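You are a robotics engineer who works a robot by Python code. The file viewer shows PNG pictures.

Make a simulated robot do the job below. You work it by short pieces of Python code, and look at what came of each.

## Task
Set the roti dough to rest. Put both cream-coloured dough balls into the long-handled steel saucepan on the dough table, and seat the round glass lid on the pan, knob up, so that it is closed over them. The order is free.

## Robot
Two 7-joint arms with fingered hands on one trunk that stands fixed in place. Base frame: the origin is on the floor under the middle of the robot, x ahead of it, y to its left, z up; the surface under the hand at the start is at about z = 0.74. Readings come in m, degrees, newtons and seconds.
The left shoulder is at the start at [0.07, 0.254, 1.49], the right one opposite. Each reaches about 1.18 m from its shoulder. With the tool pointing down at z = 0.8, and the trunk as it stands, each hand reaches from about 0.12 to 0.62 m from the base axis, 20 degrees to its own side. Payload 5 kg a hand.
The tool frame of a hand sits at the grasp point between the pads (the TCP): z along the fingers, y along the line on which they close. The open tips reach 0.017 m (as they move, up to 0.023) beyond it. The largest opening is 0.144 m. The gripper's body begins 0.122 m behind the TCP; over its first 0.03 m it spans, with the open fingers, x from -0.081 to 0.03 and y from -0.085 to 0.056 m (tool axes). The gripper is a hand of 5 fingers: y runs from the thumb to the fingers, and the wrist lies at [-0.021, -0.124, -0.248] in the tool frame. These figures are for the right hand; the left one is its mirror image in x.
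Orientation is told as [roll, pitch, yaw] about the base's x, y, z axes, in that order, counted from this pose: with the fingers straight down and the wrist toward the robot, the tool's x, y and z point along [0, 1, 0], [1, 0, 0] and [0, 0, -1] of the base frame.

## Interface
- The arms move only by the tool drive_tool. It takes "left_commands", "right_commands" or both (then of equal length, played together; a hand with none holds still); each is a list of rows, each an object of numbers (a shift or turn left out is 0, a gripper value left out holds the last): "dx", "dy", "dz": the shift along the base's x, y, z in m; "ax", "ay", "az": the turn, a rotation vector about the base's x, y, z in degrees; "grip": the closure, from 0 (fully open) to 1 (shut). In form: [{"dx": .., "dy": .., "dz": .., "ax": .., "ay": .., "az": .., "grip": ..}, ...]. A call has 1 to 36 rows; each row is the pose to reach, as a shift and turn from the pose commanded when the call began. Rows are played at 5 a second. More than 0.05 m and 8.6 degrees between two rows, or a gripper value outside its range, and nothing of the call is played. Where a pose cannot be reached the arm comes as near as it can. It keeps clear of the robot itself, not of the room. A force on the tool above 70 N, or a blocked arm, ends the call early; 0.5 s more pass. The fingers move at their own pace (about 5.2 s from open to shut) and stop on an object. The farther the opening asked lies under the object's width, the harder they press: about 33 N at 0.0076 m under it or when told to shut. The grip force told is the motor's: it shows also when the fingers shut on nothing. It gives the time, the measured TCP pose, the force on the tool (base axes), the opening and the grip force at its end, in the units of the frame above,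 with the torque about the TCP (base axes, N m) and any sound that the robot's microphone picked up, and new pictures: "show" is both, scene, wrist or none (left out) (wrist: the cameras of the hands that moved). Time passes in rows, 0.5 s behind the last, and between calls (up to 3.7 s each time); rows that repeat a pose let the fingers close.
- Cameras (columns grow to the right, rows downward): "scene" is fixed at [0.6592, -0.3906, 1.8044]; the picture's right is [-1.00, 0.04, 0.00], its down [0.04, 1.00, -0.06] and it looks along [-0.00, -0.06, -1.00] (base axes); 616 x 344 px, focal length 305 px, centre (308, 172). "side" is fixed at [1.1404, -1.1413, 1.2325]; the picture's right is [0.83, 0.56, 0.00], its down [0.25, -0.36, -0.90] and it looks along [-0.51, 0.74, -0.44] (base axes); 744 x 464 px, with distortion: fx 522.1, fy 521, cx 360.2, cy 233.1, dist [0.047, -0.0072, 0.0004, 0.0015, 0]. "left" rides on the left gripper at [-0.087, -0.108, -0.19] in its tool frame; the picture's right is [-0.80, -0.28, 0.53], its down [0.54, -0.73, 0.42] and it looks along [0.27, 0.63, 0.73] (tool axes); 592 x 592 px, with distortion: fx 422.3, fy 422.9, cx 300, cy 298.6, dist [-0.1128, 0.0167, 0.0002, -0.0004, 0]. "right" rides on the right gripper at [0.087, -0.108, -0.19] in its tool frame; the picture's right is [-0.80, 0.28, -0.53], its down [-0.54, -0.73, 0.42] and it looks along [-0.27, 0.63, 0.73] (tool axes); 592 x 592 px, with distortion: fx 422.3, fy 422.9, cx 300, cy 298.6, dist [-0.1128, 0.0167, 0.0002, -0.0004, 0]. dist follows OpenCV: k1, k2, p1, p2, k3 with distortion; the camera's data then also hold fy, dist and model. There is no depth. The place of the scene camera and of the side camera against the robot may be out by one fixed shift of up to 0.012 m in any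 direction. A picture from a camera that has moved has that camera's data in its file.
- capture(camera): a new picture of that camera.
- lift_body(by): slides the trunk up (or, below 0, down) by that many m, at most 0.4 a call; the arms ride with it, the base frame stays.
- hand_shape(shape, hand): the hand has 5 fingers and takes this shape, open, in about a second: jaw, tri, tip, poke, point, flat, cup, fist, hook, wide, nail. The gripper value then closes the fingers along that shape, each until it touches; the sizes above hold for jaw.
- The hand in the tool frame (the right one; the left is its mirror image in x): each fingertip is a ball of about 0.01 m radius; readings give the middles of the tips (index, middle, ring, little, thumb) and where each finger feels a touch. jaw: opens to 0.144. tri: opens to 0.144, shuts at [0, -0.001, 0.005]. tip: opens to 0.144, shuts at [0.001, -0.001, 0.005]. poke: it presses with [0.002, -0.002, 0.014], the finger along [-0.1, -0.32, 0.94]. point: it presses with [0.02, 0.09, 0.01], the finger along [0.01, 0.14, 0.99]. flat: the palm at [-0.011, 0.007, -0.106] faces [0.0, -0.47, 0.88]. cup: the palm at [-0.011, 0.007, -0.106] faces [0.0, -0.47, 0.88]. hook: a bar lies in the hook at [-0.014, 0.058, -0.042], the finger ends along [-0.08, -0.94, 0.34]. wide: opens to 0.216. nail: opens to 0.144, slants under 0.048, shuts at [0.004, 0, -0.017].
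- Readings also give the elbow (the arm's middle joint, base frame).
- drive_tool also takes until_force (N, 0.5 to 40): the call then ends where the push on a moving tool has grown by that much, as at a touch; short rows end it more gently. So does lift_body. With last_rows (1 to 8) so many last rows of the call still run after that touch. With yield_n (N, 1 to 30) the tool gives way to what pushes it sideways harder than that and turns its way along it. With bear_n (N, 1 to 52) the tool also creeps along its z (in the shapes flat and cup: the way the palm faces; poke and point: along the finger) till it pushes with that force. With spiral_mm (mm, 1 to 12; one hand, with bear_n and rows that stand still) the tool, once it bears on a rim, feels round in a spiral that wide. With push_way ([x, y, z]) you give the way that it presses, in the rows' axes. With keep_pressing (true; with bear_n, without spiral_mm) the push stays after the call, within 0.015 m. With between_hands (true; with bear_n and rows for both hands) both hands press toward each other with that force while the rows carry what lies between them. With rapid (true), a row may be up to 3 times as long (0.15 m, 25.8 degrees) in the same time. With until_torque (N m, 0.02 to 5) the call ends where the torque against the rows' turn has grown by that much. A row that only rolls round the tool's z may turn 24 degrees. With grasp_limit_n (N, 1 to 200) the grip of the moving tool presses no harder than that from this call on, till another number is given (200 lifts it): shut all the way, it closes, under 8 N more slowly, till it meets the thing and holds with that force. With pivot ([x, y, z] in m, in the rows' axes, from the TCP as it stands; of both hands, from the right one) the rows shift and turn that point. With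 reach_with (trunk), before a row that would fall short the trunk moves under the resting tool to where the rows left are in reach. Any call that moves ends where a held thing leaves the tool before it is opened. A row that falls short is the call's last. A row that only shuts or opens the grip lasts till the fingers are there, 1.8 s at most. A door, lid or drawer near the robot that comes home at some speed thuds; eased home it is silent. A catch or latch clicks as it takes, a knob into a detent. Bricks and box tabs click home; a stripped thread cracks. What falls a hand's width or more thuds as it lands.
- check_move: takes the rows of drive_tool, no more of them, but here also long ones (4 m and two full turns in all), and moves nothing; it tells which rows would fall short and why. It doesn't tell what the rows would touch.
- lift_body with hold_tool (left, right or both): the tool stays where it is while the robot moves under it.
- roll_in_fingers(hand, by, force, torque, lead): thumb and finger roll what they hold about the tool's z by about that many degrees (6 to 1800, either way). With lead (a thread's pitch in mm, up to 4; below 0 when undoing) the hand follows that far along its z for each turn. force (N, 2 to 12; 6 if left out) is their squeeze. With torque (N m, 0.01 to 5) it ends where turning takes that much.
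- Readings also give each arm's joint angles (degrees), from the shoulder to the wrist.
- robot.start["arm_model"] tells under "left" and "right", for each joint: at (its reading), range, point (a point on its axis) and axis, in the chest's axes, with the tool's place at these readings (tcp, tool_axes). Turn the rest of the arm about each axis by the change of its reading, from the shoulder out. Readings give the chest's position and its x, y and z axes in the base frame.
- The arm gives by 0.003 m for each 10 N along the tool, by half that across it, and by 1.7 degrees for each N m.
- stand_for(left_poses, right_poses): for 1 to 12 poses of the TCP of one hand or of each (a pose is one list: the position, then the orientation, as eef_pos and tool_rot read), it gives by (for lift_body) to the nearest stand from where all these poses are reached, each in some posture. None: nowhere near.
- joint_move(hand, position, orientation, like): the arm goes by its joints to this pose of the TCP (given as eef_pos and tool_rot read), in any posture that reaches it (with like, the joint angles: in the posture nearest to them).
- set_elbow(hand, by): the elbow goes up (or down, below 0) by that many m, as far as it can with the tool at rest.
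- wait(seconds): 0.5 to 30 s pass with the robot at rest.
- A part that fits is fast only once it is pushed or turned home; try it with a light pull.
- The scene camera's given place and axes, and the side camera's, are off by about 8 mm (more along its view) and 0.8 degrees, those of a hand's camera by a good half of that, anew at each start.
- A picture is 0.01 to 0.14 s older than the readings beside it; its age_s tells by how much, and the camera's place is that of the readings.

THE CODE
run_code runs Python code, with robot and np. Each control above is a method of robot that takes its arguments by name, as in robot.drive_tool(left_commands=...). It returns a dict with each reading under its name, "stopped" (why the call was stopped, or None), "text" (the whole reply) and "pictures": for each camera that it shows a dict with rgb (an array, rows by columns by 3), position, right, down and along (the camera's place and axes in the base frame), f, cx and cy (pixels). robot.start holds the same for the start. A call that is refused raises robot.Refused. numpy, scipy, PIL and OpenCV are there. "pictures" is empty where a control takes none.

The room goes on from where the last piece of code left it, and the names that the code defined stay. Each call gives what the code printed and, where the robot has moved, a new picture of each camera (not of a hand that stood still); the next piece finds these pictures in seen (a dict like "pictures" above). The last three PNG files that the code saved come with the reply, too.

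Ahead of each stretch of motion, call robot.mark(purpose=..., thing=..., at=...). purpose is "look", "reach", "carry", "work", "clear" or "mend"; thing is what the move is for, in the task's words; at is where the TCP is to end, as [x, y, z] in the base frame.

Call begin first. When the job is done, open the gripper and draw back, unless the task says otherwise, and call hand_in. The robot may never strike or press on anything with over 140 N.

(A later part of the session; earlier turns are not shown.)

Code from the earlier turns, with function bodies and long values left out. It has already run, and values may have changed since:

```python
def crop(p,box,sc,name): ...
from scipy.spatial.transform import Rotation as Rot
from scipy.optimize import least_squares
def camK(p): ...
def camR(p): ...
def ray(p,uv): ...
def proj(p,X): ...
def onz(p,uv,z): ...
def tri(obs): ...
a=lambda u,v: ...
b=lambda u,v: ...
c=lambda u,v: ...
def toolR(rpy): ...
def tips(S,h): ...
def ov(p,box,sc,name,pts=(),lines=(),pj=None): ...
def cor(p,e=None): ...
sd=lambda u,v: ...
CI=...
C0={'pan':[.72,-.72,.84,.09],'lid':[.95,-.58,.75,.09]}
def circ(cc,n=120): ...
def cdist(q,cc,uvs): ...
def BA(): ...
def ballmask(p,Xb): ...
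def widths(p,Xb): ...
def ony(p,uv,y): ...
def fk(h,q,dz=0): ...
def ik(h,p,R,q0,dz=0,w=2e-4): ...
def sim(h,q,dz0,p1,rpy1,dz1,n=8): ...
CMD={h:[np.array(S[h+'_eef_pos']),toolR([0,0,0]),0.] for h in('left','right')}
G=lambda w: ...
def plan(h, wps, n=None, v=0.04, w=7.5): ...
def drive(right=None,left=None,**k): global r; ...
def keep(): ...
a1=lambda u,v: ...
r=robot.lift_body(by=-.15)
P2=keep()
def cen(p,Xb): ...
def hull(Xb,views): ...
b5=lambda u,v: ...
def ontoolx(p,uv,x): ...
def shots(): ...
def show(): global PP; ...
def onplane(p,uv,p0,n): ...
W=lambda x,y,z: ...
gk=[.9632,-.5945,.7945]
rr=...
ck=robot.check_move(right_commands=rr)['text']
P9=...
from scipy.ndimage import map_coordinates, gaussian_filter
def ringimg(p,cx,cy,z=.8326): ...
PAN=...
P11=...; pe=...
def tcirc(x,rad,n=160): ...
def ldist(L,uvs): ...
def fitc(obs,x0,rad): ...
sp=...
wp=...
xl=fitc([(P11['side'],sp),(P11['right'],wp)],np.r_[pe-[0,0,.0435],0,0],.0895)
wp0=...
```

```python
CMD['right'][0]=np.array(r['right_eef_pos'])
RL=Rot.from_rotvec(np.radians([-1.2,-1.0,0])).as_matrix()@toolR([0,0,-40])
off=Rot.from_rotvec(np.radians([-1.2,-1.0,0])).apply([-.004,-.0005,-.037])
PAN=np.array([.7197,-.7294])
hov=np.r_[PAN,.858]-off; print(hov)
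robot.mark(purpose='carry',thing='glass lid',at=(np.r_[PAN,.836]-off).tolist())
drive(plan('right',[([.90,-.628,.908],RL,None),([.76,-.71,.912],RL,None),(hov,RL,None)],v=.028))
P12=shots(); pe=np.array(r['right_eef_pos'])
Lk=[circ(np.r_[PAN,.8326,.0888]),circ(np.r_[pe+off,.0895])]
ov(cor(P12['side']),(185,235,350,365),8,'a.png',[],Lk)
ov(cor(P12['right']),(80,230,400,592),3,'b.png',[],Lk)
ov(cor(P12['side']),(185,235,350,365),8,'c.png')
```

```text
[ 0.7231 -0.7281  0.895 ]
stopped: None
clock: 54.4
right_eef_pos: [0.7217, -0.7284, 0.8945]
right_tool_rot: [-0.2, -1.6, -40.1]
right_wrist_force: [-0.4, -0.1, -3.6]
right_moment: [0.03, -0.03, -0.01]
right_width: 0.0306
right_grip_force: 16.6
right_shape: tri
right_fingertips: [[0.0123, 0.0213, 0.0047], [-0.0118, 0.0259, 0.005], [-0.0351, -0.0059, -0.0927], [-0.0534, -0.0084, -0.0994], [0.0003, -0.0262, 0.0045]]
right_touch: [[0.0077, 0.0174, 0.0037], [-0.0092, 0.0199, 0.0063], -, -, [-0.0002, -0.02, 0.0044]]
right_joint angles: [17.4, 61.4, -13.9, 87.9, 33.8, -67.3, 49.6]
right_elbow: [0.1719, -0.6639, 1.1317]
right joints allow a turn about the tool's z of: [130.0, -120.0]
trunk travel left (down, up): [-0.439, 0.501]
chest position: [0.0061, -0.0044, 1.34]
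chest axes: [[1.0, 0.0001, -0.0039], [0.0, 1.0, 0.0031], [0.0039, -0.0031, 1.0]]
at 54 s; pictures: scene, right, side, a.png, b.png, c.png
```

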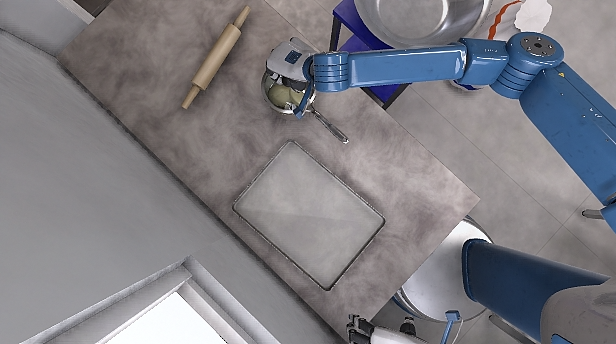

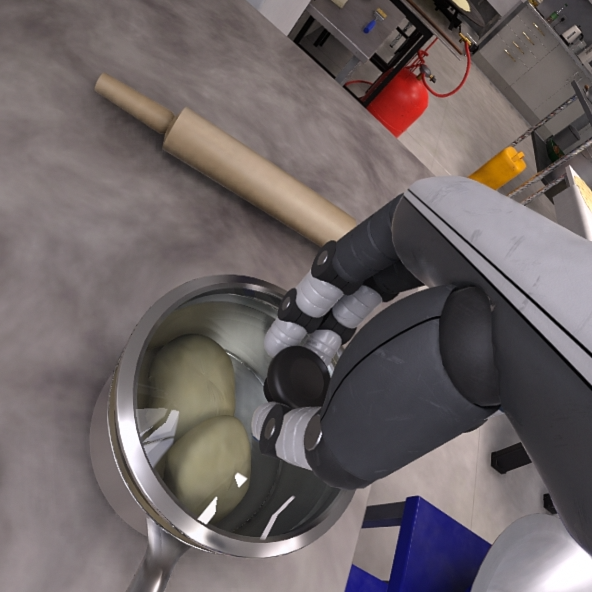

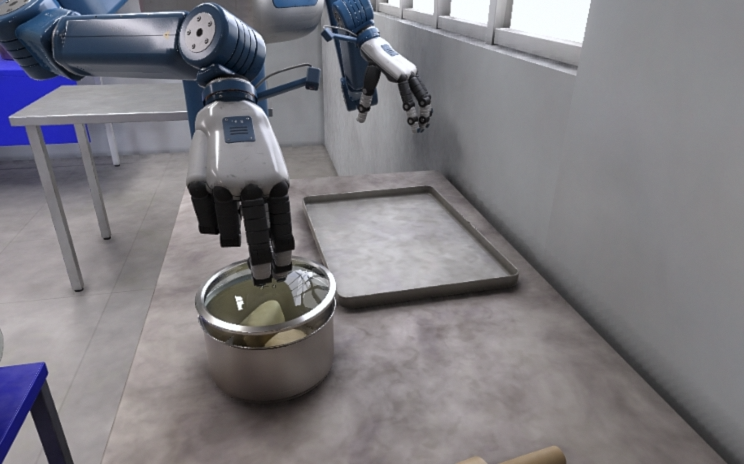

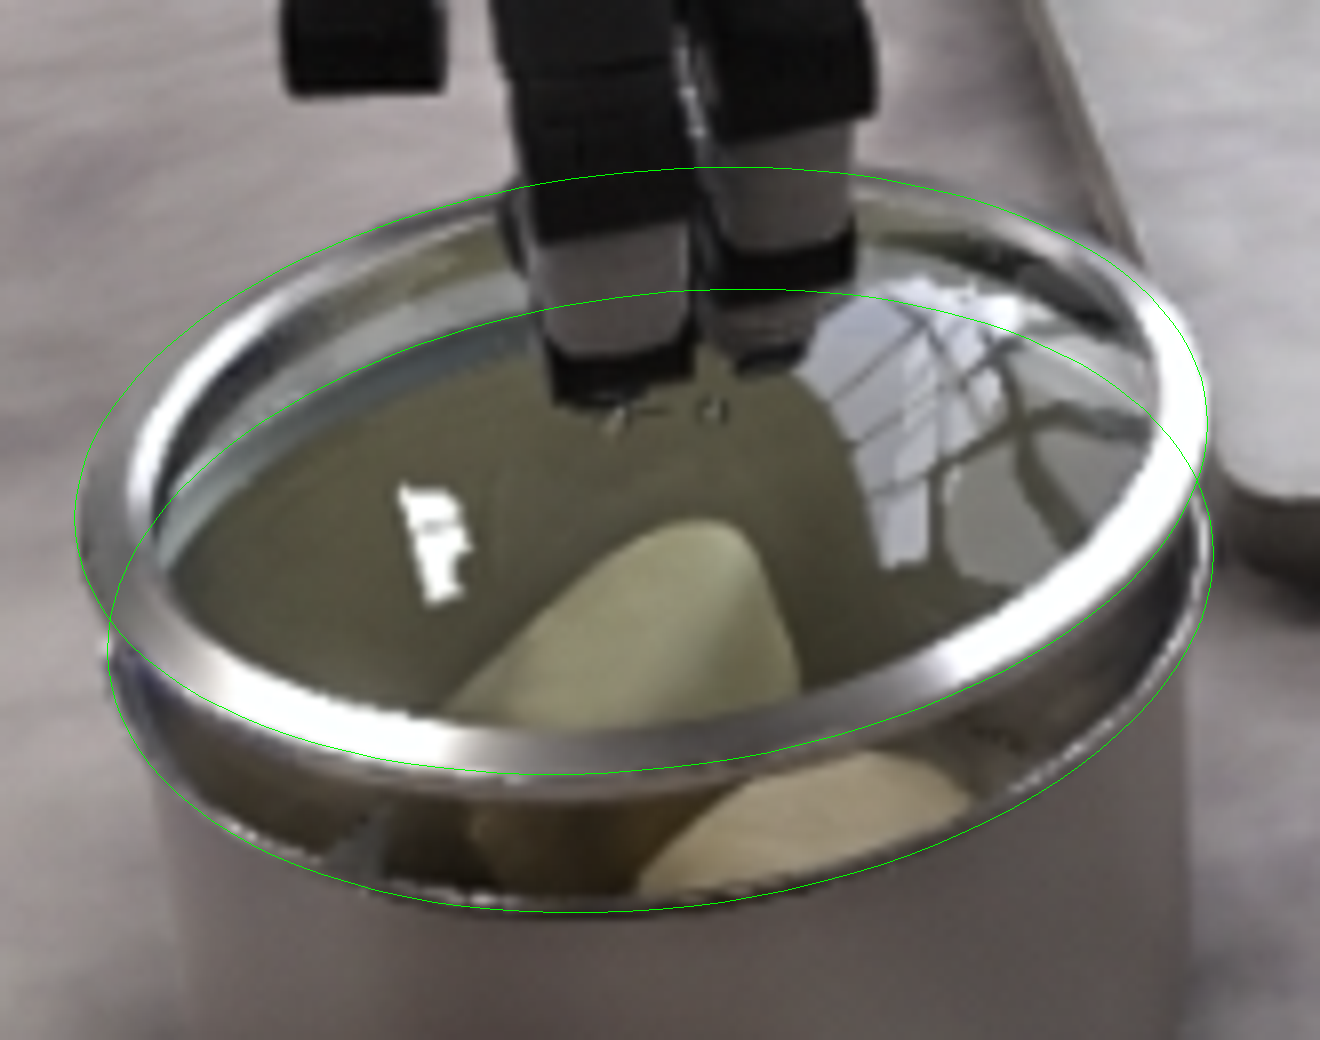

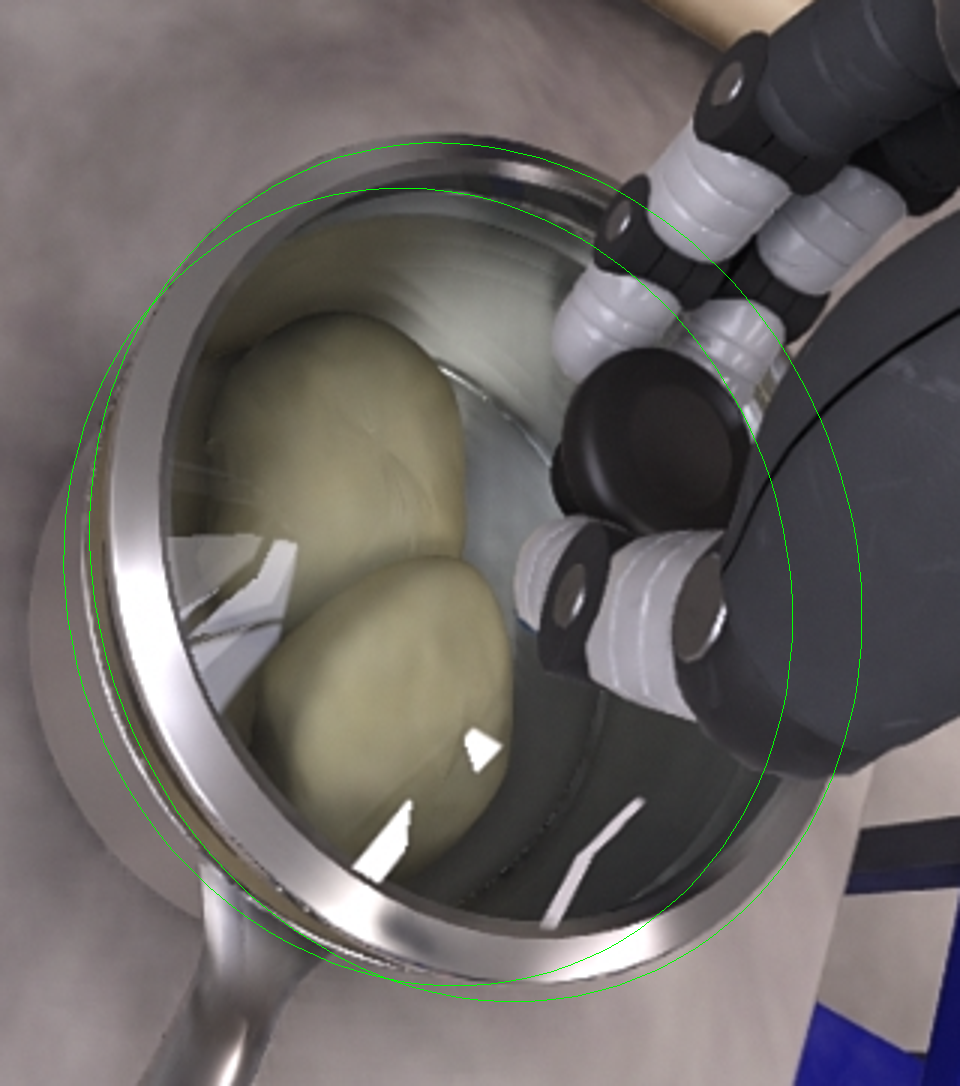

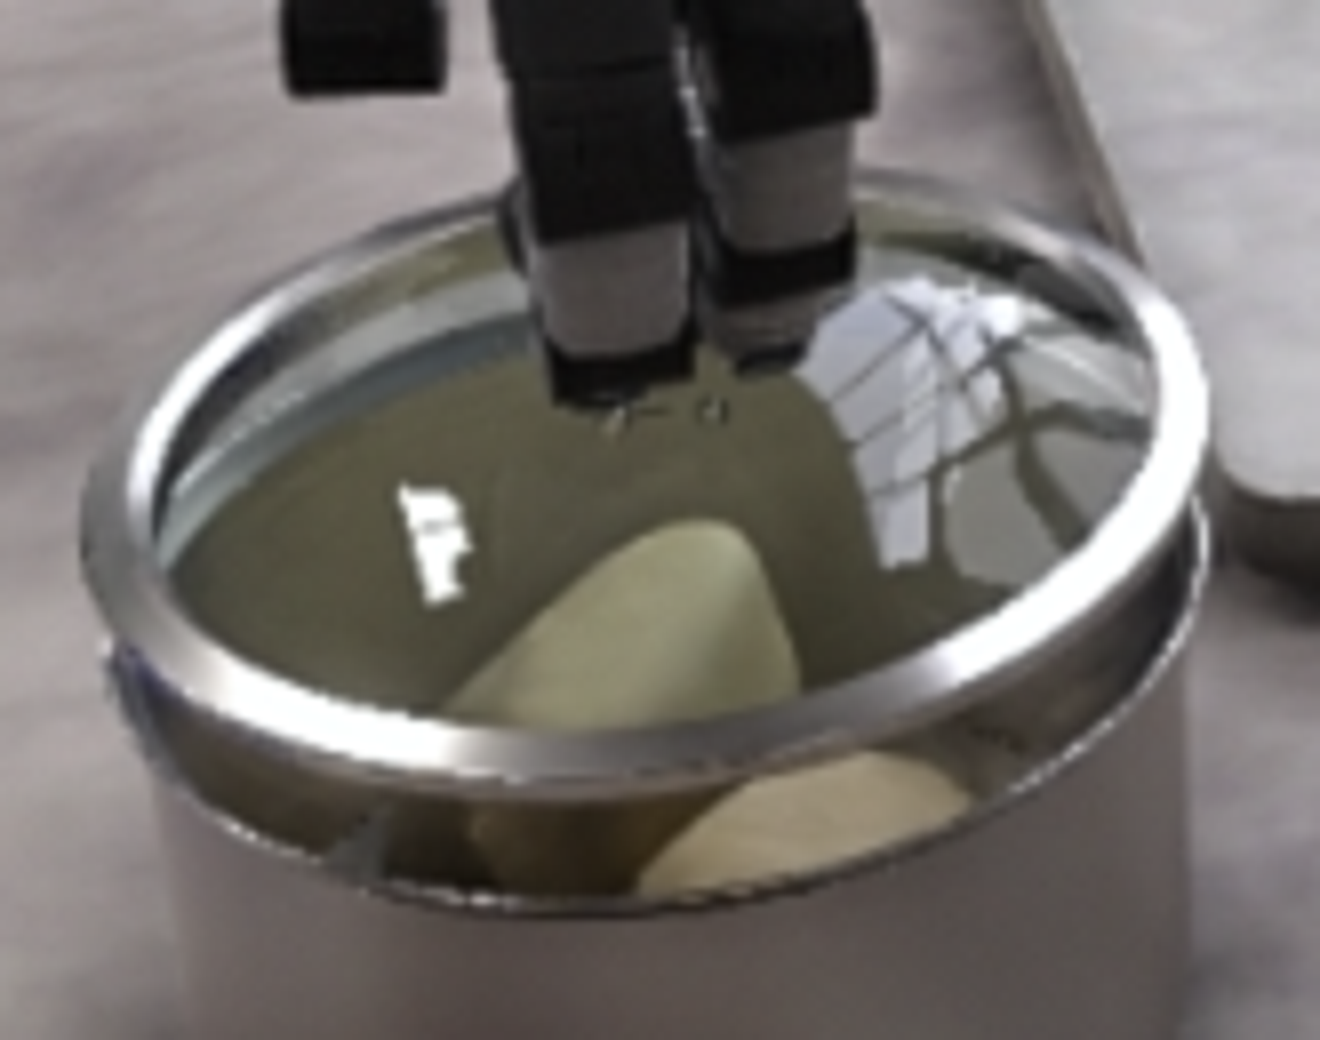

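```python
s8=lambda L:[(185+u/8,235+v/8) for u,v in L]; w3=lambda L:[(80+u/3,230+v/3) for u,v in L]
ls=s8([(80,540),(110,440),(230,315),(400,222),(900,180),(1050,222),(1160,295),(1209,405),(1175,520),(1060,635),(900,718),(700,775),(510,785),(350,758),(200,700)])
lw=w3([(445,133),(330,155),(230,220),(150,325),(108,520),(140,700),(230,852),(370,950),(530,982),(680,945),(790,845)])
ps=s8([(105,645),(150,760),(250,842),(420,898),(600,912),(800,885),(1000,808),(1150,680),(1211,545)])
pw=w3([(84,480),(82,580),(110,720),(180,842),(330,955),(400,974)])
xl=fitc([(P12['side'],ls),(P12['right'],lw)],np.r_[pe+off,0,0],.0893)
xp=fitc([(P12['side'],ps+s8([(750,287)])),(P12['right'],pw)],np.r_[PAN,.8326,0,0],.0888)
print(xp[:3]-xl[:3])
```

```text
[ 0.72   -0.7318  0.8582] [ 0.9239 -0.9888] 0.7338365522619257
[ 0.7197 -0.7313  0.8347] [ 0.1584 -0.0941] 0.6966665539431535
[-0.0003  0.0005 -0.0235]
at 54 s; pictures: none, as the robot has not moved
```

```python
robot.mark(purpose='carry',thing='glass lid',at=[float(pe[0]),float(pe[1]),.871])
rows=[dict(dx=.0003*s,dy=.0009*s,dz=dz,ax=-.7*s,ay=.8*s) for s,dz in[(.3,-.004),(.7,-.009),(1,-.014),(1,-.018),(1,-.021),(1,-.023),(1,-.025),(1,-.027),(1,-.029)]]
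drive(rows,until_force=6)
P13=shots()
ov(cor(P13['side']),(185,235,350,365),8,'a.png')
ov(cor(P13['right']),(80,230,400,592),3,'b.png')
```

```text
stopped: stopped in row 8 (right hand): the force on the tool changed by as much as was asked; the commanded pose now lies on the row's line, as far along as the tool got
clock: 56.5
right_eef_pos: [0.7228, -0.7273, 0.8743]
right_tool_rot: [-1.4, -1.8, -40.1]
right_wrist_force: [1.2, -1.0, -0.9]
right_moment: [-0.14, -0.1, 0.02]
right_width: 0.0303
right_grip_force: 16.1
right_shape: tri
right_fingertips: [[0.0123, 0.0213, 0.0047], [-0.0118, 0.0259, 0.005], [-0.0351, -0.0059, -0.0927], [-0.0534, -0.0084, -0.0994], [0.0003, -0.0262, 0.0045]]
right_touch: [[0.0086, 0.0192, 0.0085], [-0.0085, 0.0198, 0.006], -, -, [0.0007, -0.0191, 0.0024]]
right_joint angles: [17.3, 60.1, -14.9, 86.8, 31.5, -66.5, 49.8]
right_elbow: [0.1719, -0.6548, 1.1212]
right joints allow a turn about the tool's z of: [90.0, -120.0]
trunk travel left (down, up): [-0.439, 0.501]
chest position: [0.0061, -0.0042, 1.3399]
chest axes: [[1.0, 0.0, -0.0039], [0.0, 1.0, 0.003], [0.0039, -0.003, 1.0]]
stopped in row 8 (right hand): the force on the tool changed by as much as was asked; the commanded pose now lies on the row's line, as far along as the tool got
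at 57 s; pictures: scene, right, side, a.png, b.png
```

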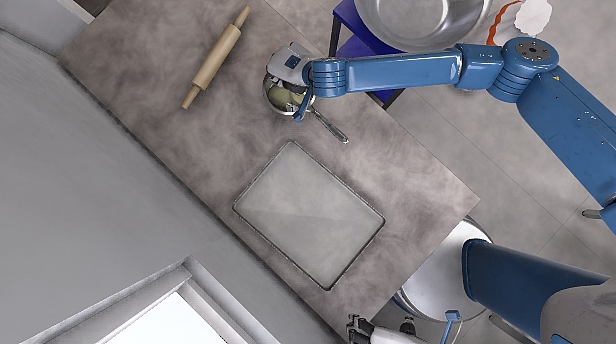

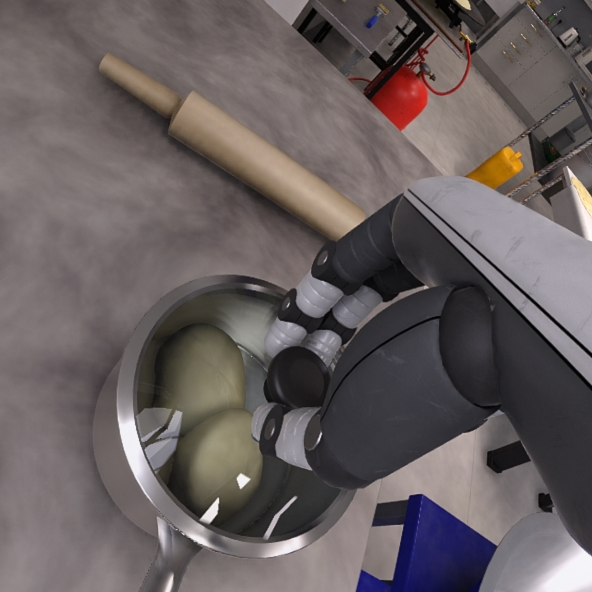

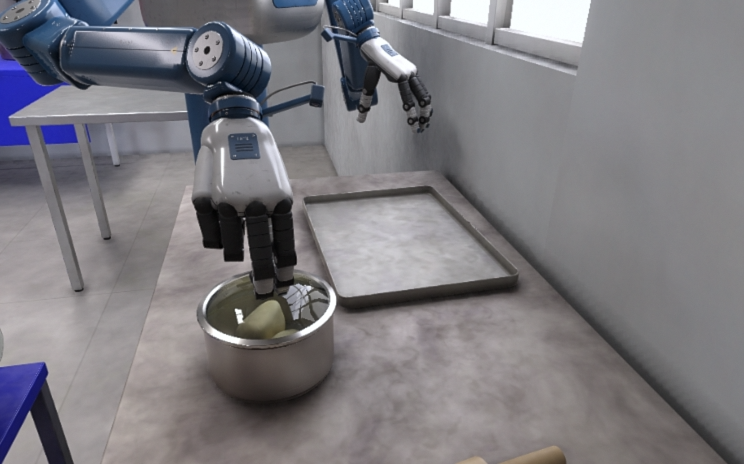

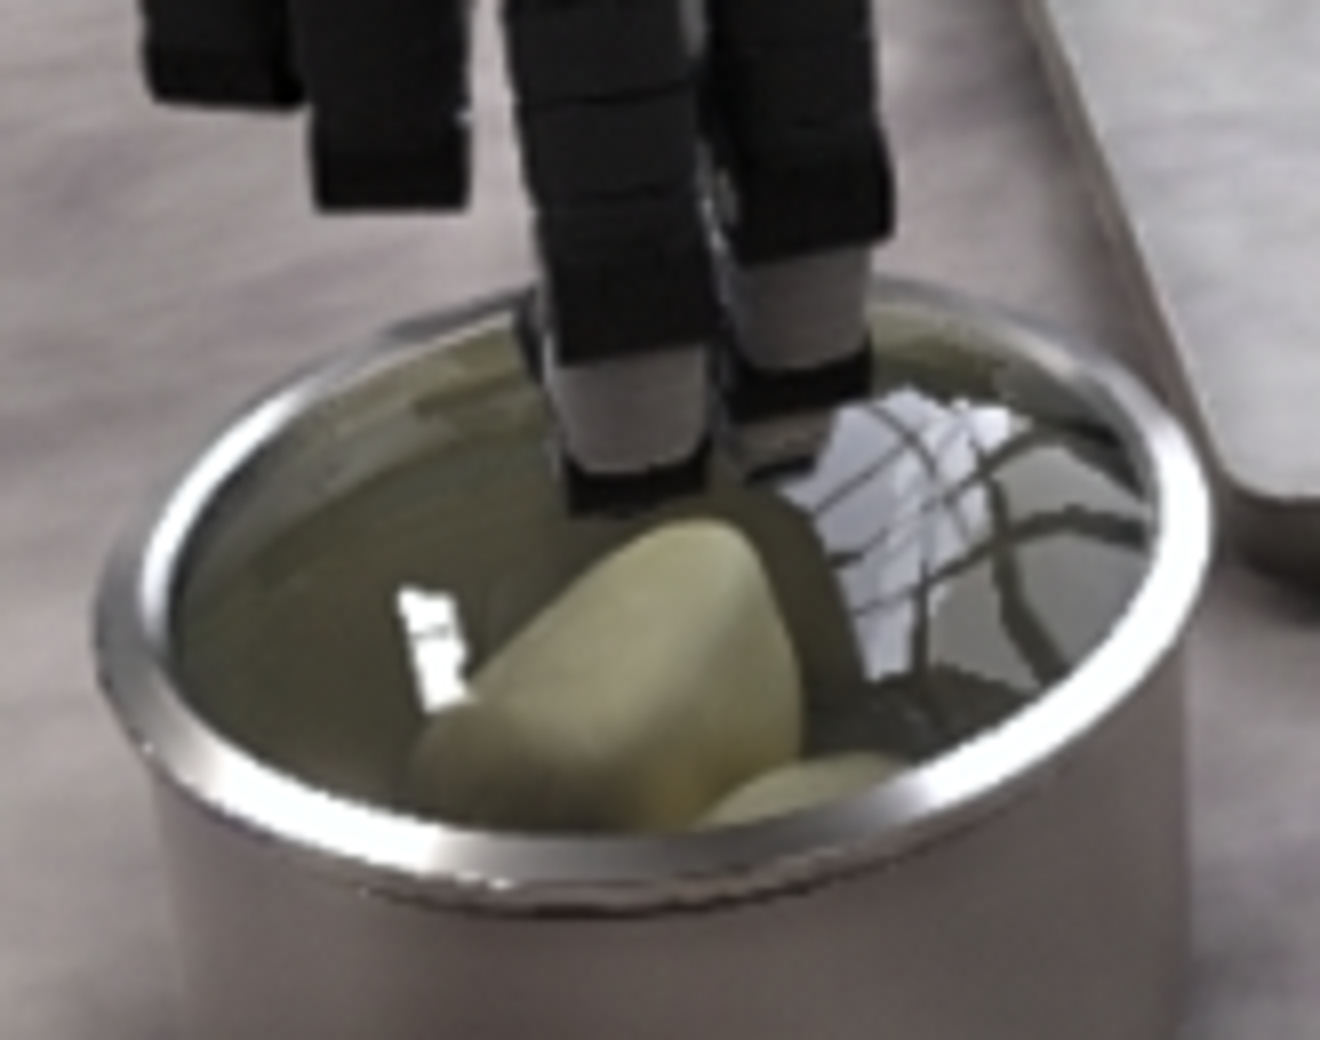

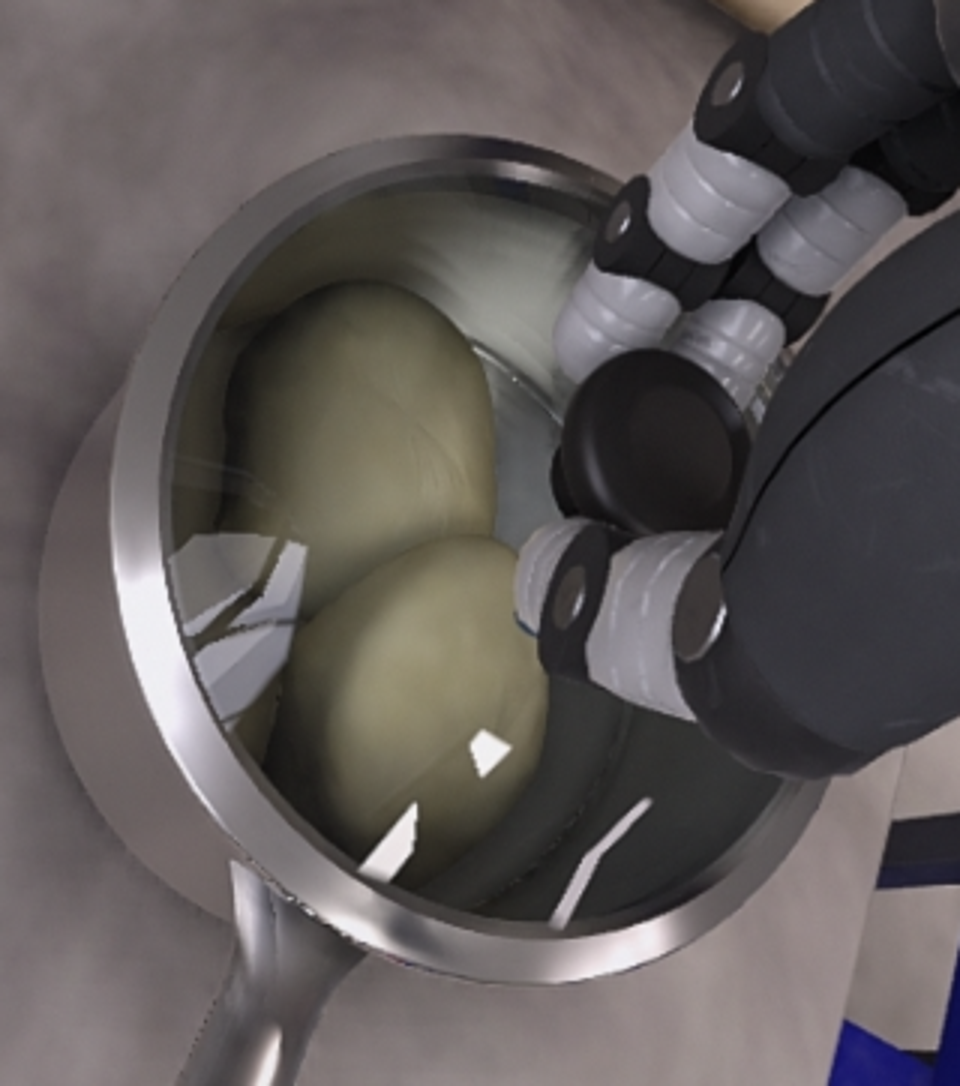

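```python
pe=np.array(r['right_eef_pos'])
robot.mark(purpose='work',thing='glass lid',at=[float(pe[0]),float(pe[1]),.872])
drive([dict(dz=-.003*s,ax=-.4*s,ay=-.3*s) for s in(.35,.7,1,1,1)],until_force=12)
P14=shots()
ov(cor(P14['side']),(185,235,350,365),8,'a.png')
```

```text
stopped: None
clock: 57.7
right_eef_pos: [0.7231, -0.7272, 0.8739]
right_tool_rot: [-1.3, -2.0, -40.1]
right_wrist_force: [-1.3, -0.7, 3.5]
right_mean force: [-1.38, -0.07, 3.29]
right_moment: [-0.04, -0.05, -0.01]
right_width: 0.0303
right_grip_force: 16.5
right_shape: tri
right_fingertips: [[0.0123, 0.0213, 0.0047], [-0.0122, 0.025, 0.005], [-0.0351, -0.0059, -0.0927], [-0.0534, -0.0084, -0.0994], [0.0003, -0.0262, 0.0045]]
right_touch: [[0.0066, 0.0185, 0.0091], [-0.0093, 0.0205, 0.0073], -, -, [0.0004, -0.0212, 0.0041]]
right_joint angles: [17.3, 59.9, -14.9, 86.6, 31.3, -66.3, 49.9]
right_elbow: [0.1724, -0.6546, 1.1206]
right joints allow a turn about the tool's z of: [130.0, -120.0]
trunk travel left (down, up): [-0.439, 0.501]
chest position: [0.0051, -0.0034, 1.3397]
chest axes: [[1.0, 0.0, -0.0033], [0.0001, 1.0, 0.0025], [0.0033, -0.0025, 1.0]]
at 58 s; pictures: scene, side, a.png
```

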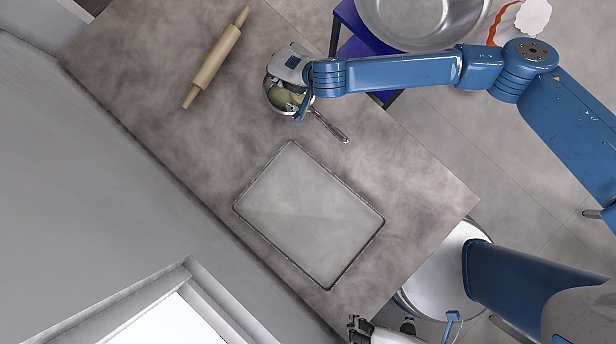

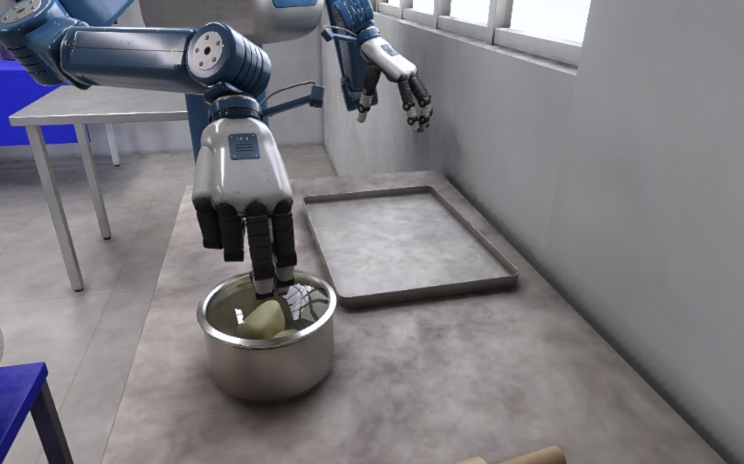

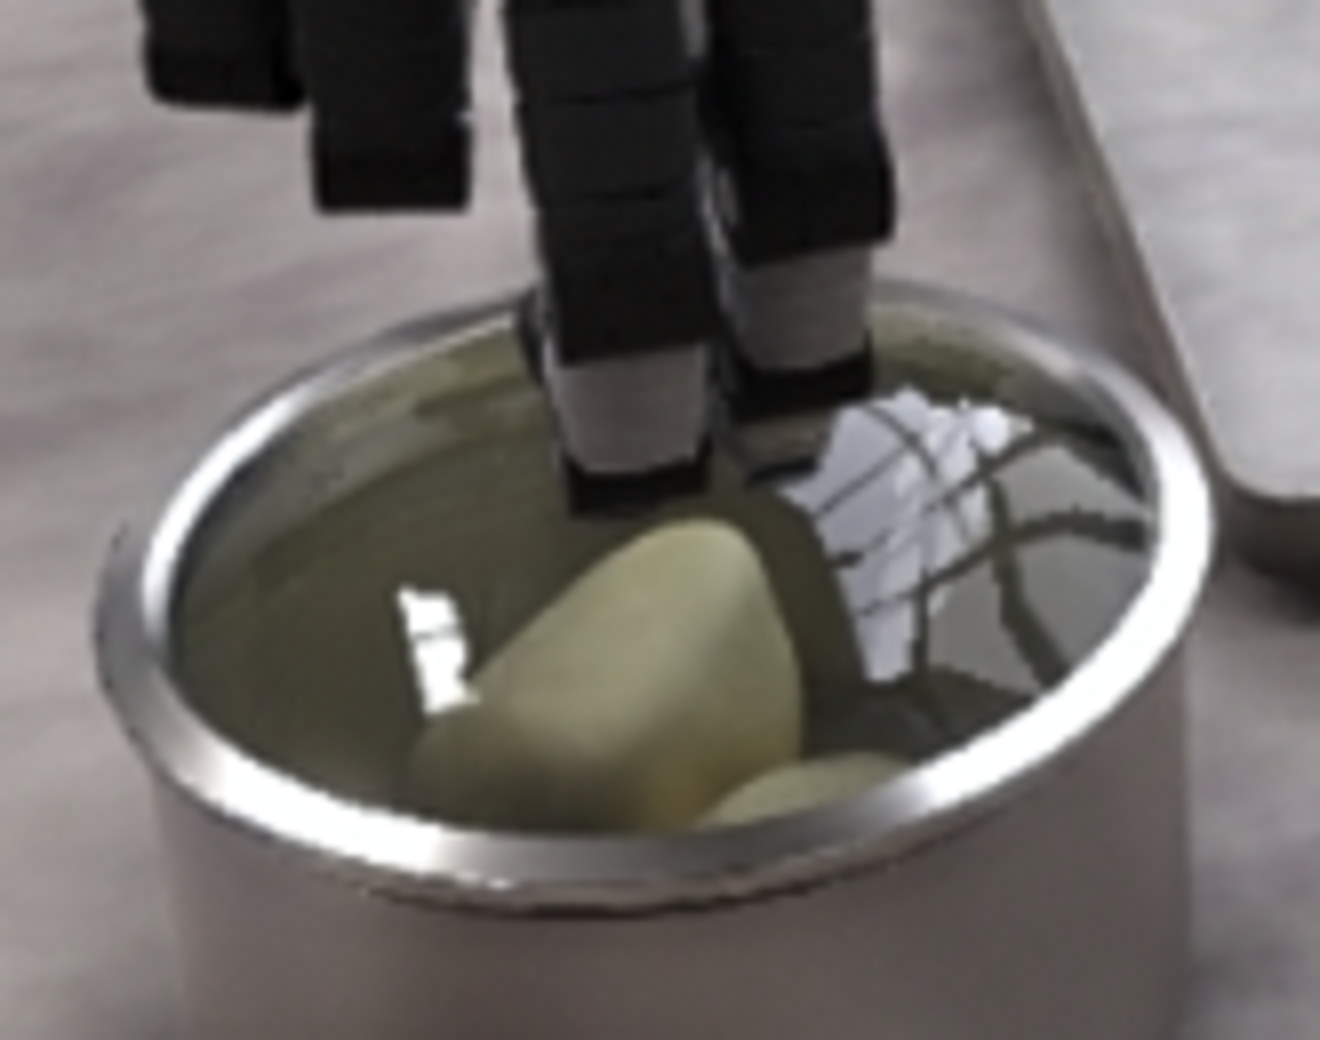

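```python
end=[.60,-.58,1.03]
robot.mark(purpose='clear',thing='glass lid',at=end)
drive([dict(dz=.0015,grip=G(.04)),dict(dz=.0015,grip=G(.07)),dict(dz=.0015,grip=G(.07))])
CMD['right'][0]=np.array(r['right_eef_pos'])
if r['right_width']>.058:
    p=CMD['right'][0]
    rr=plan('right',[(p+[0,0,.05],CMD['right'][1],G(.085)),(end,[0,0,-35],G(.13))],v=.03)
    ck=robot.check_move(right_commands=rr)['text']; print(ck)
    if 'every row' in ck: drive(rr)
P15=shots()
ov(cor(P15['side']),(185,235,350,410),7,'a.png')
ov(cor(P15['scene']),(240,45,360,155),8,'b.png',[np.r_[PAN,.882]],[circ(np.r_[PAN,.835,.0895])])
```

```text
stopped: None
clock: 59.7
right_eef_pos: [0.7228, -0.7262, 0.873]
right_tool_rot: [-1.3, -1.8, -40.1]
right_wrist_force: [0.1, 0.2, 0.2]
right_mean force: [0.22, -0.38, 0.3]
right_moment: [0.03, 0.0, -0.01]
right_width: 0.071
right_grip_force: 0.1
right_shape: tri
right_fingertips: [[0.012, 0.0457, 0.0045], [-0.0117, 0.0451, 0.0047], [-0.0348, -0.0101, -0.0784], [-0.0532, -0.0108, -0.0898], [0.0006, -0.0469, 0.0046]]
right_joint angles: [17.4, 59.9, -15.0, 86.7, 31.4, -66.5, 49.9]
right_elbow: [0.1693, -0.6532, 1.1171]
right joints allow a turn about the tool's z of: [130.0, -120.0]
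trunk travel left (down, up): [-0.439, 0.501]
chest position: [0.0056, -0.0038, 1.3397]
chest axes: [[1.0, 0.0, -0.0037], [0.0, 1.0, 0.0028], [0.0037, -0.0028, 1.0]]
every row is in reach
right fingertips at the last pose, as now bent (base frame): [[0.644, -0.597, 1.025], [0.631, -0.618, 1.025], [0.573, -0.605, 1.109], [0.562, -0.618, 1.119], [0.562, -0.554, 1.026]]
stopped: None
clock: 63.6
right_eef_pos: [0.6013, -0.5798, 1.0301]
right_tool_rot: [0.2, 0.5, -34.8]
right_wrist_force: [0.7, -0.3, -0.1]
right_moment: [-0.01, 0.0, 0.0]
right_width: 0.1304
right_grip_force: 0.1
right_shape: tri
right_fingertips: [[0.0134, 0.0746, 0.0056], [-0.012, 0.0743, 0.0058], [-0.0348, -0.0101, -0.0784], [-0.0524, -0.0119, -0.0884], [-0.0009, -0.0761, 0.0035]]
right_joint angles: [-4.4, 75.2, 6.0, 122.0, 45.3, -82.5, 64.1]
right_elbow: [0.0964, -0.7069, 1.2213]
right joints allow a turn about the tool's z of: [50.0, -230.0]
trunk travel left (down, up): [-0.439, 0.501]
chest position: [0.0049, -0.0036, 1.3394]
chest axes: [[1.0, 0.0, -0.0032], [0.0, 1.0, 0.0027], [0.0032, -0.0027, 1.0]]
at 64 s; pictures: scene, right, side, a.png, b.png
```

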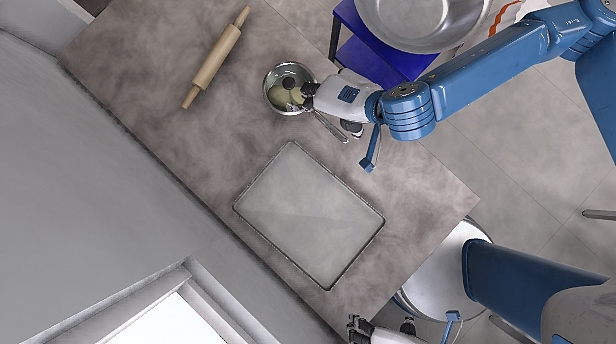

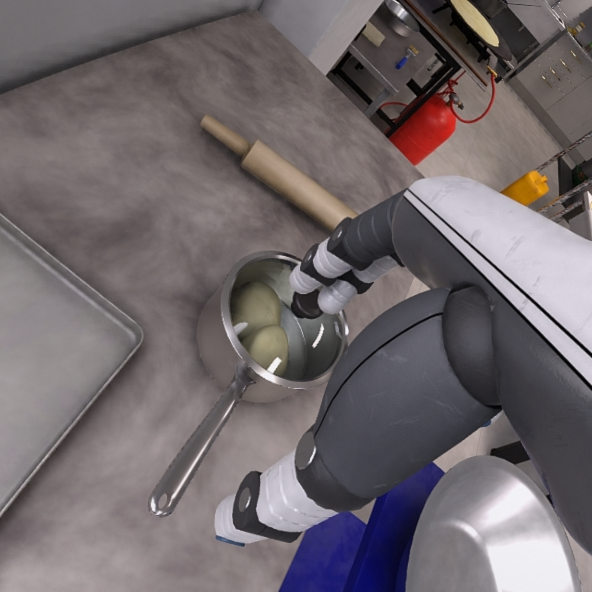

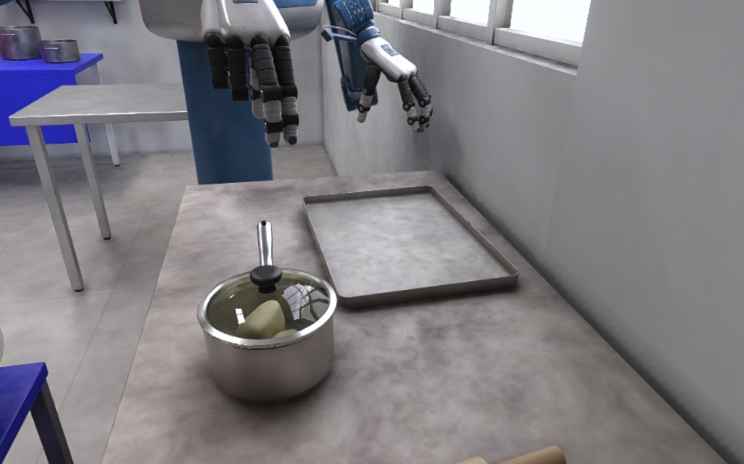

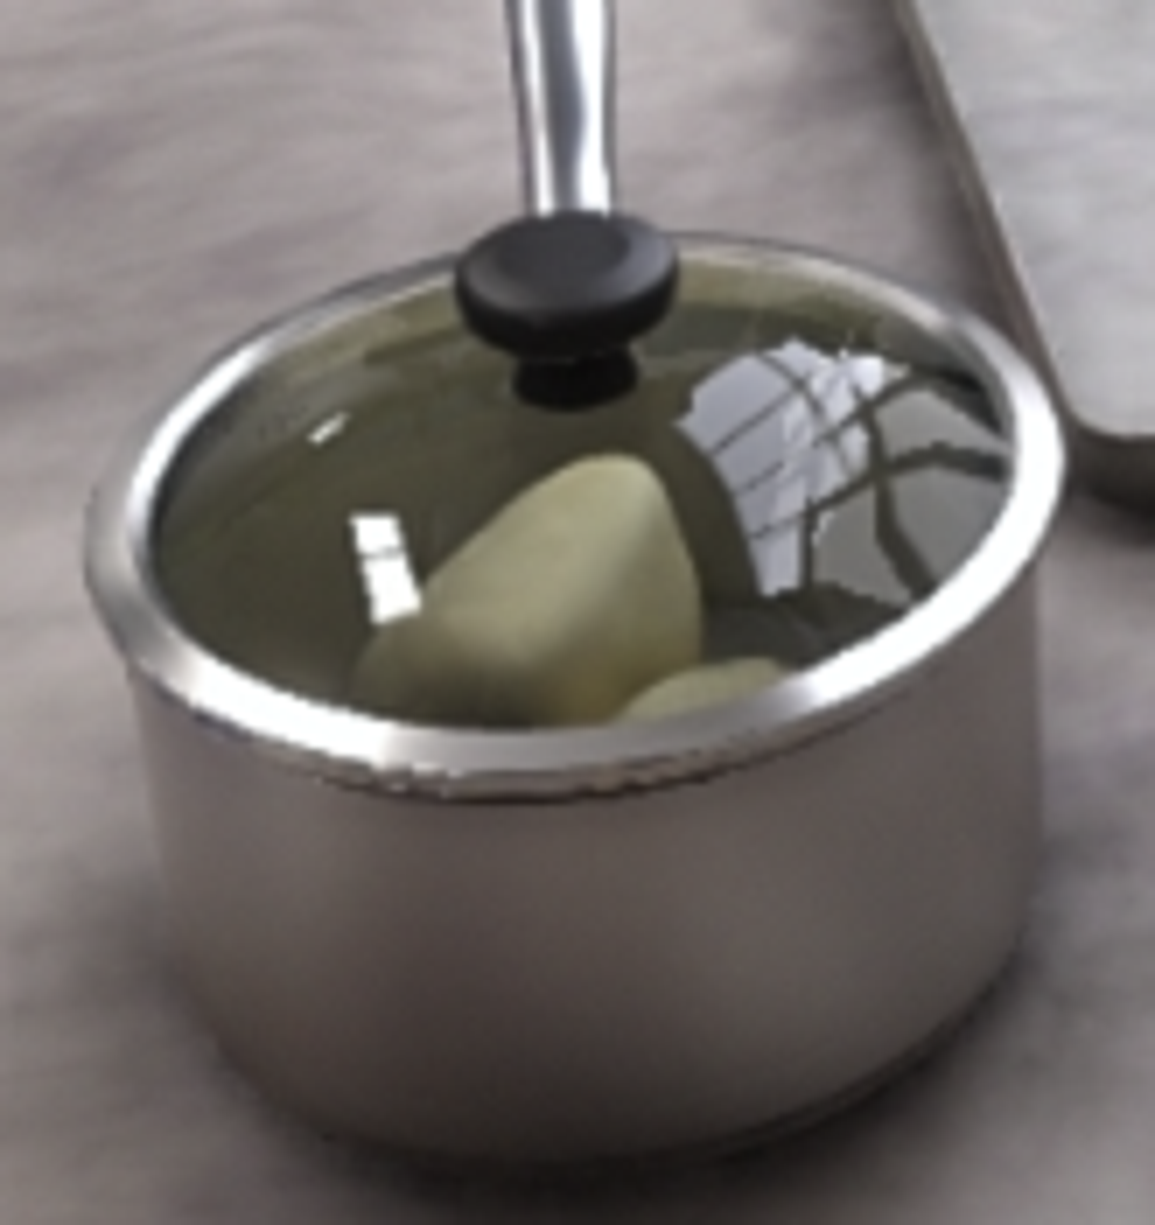

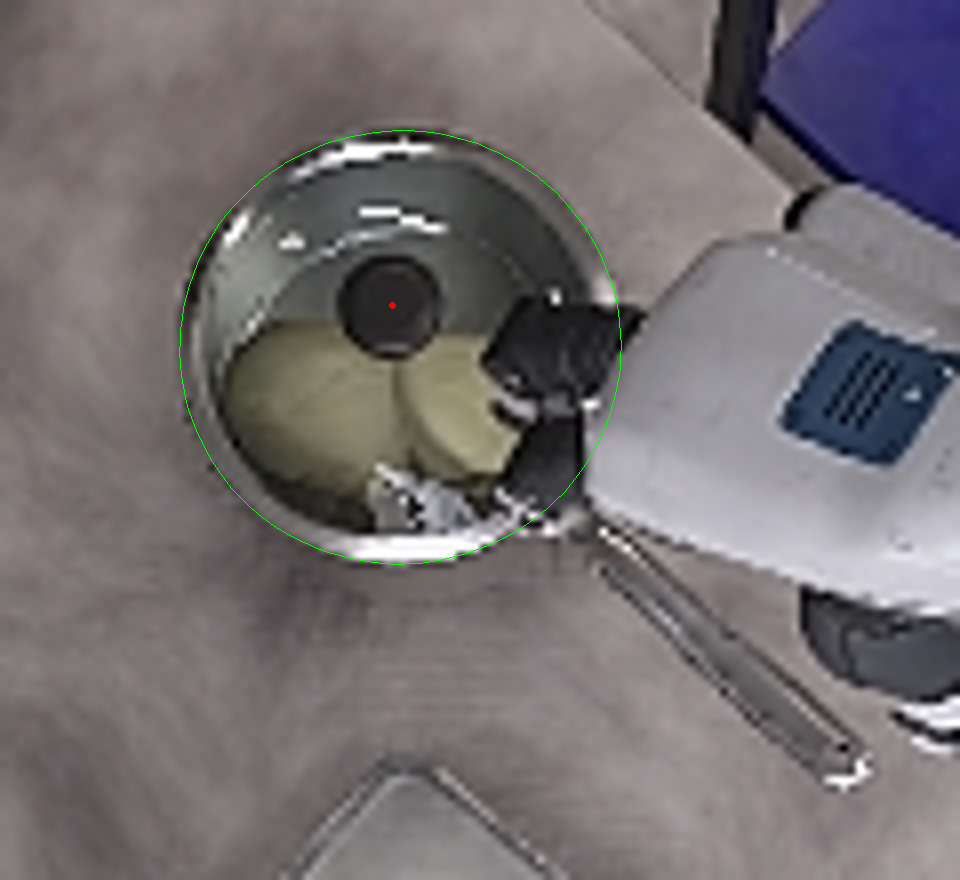

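```python
ov(cor(P15['right']),(185,235,365,415),6,'a.png')
ls=[(185+u/7,235+v/7) for u,v in[(84,550),(130,440),(250,328),(420,254),(720,232),(880,268),(1010,355),(1065,465),(1020,585),(880,695),(700,760),(520,778),(350,762),(200,712)]]
xl=fitc([(P15['side'],ls)],np.r_[PAN,.836,0,0],.0893)
xp=fitc([(P12['side'],ps+s8([(750,287)]))],np.r_[PAN,.8326,0,0],.0883)
print(xl[:3]-xp[:3])
```

```text
[ 0.719  -0.7288  0.8367] [-0.0196  0.8164] 0.43775276187186435
[ 0.7194 -0.7298  0.8333] [ 0.4958 -0.141 ] 0.3453771351654616
[-0.0004  0.001   0.0034]
at 64 s; pictures: a.png
```

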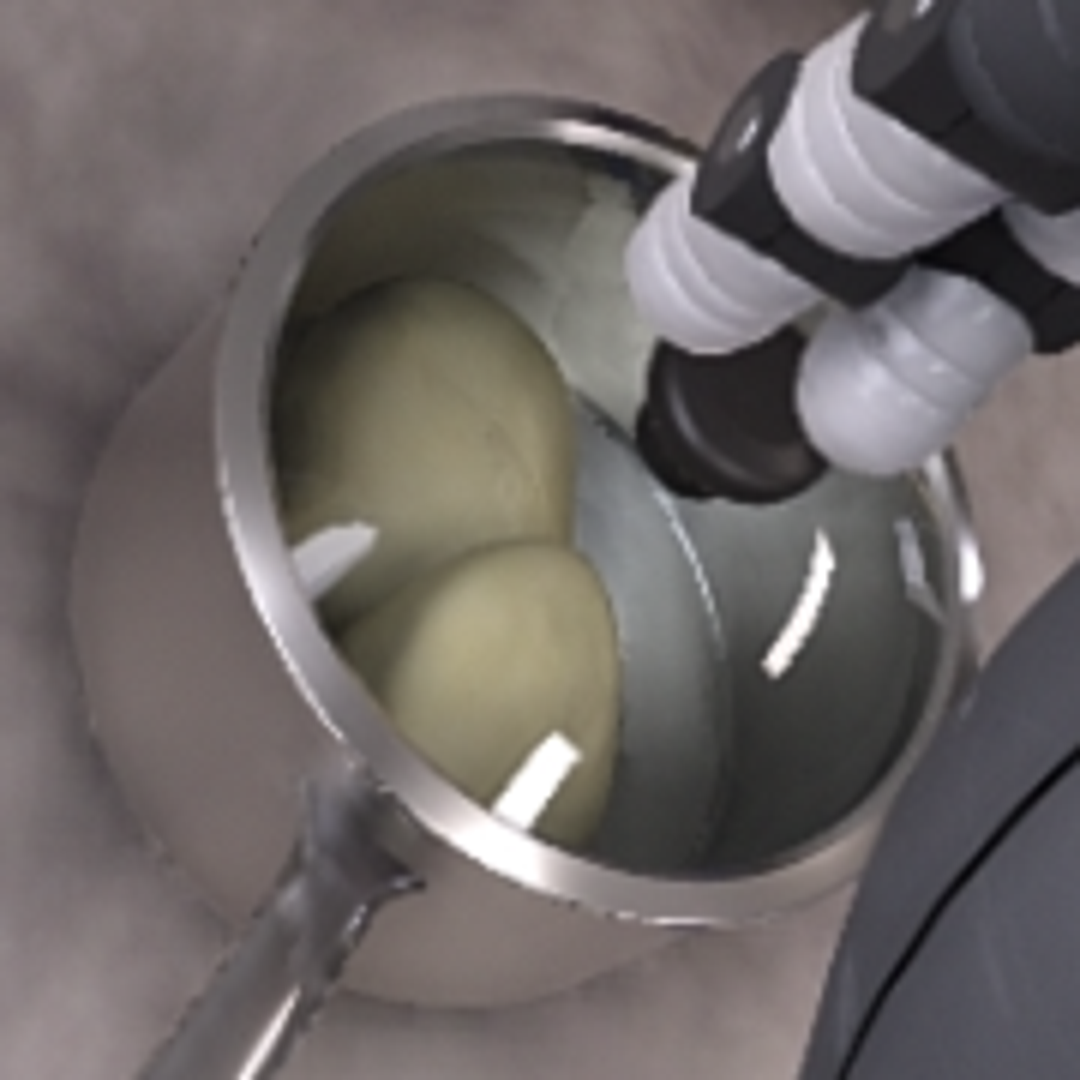

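Request:
hand_in()

```text
Handed in.
```

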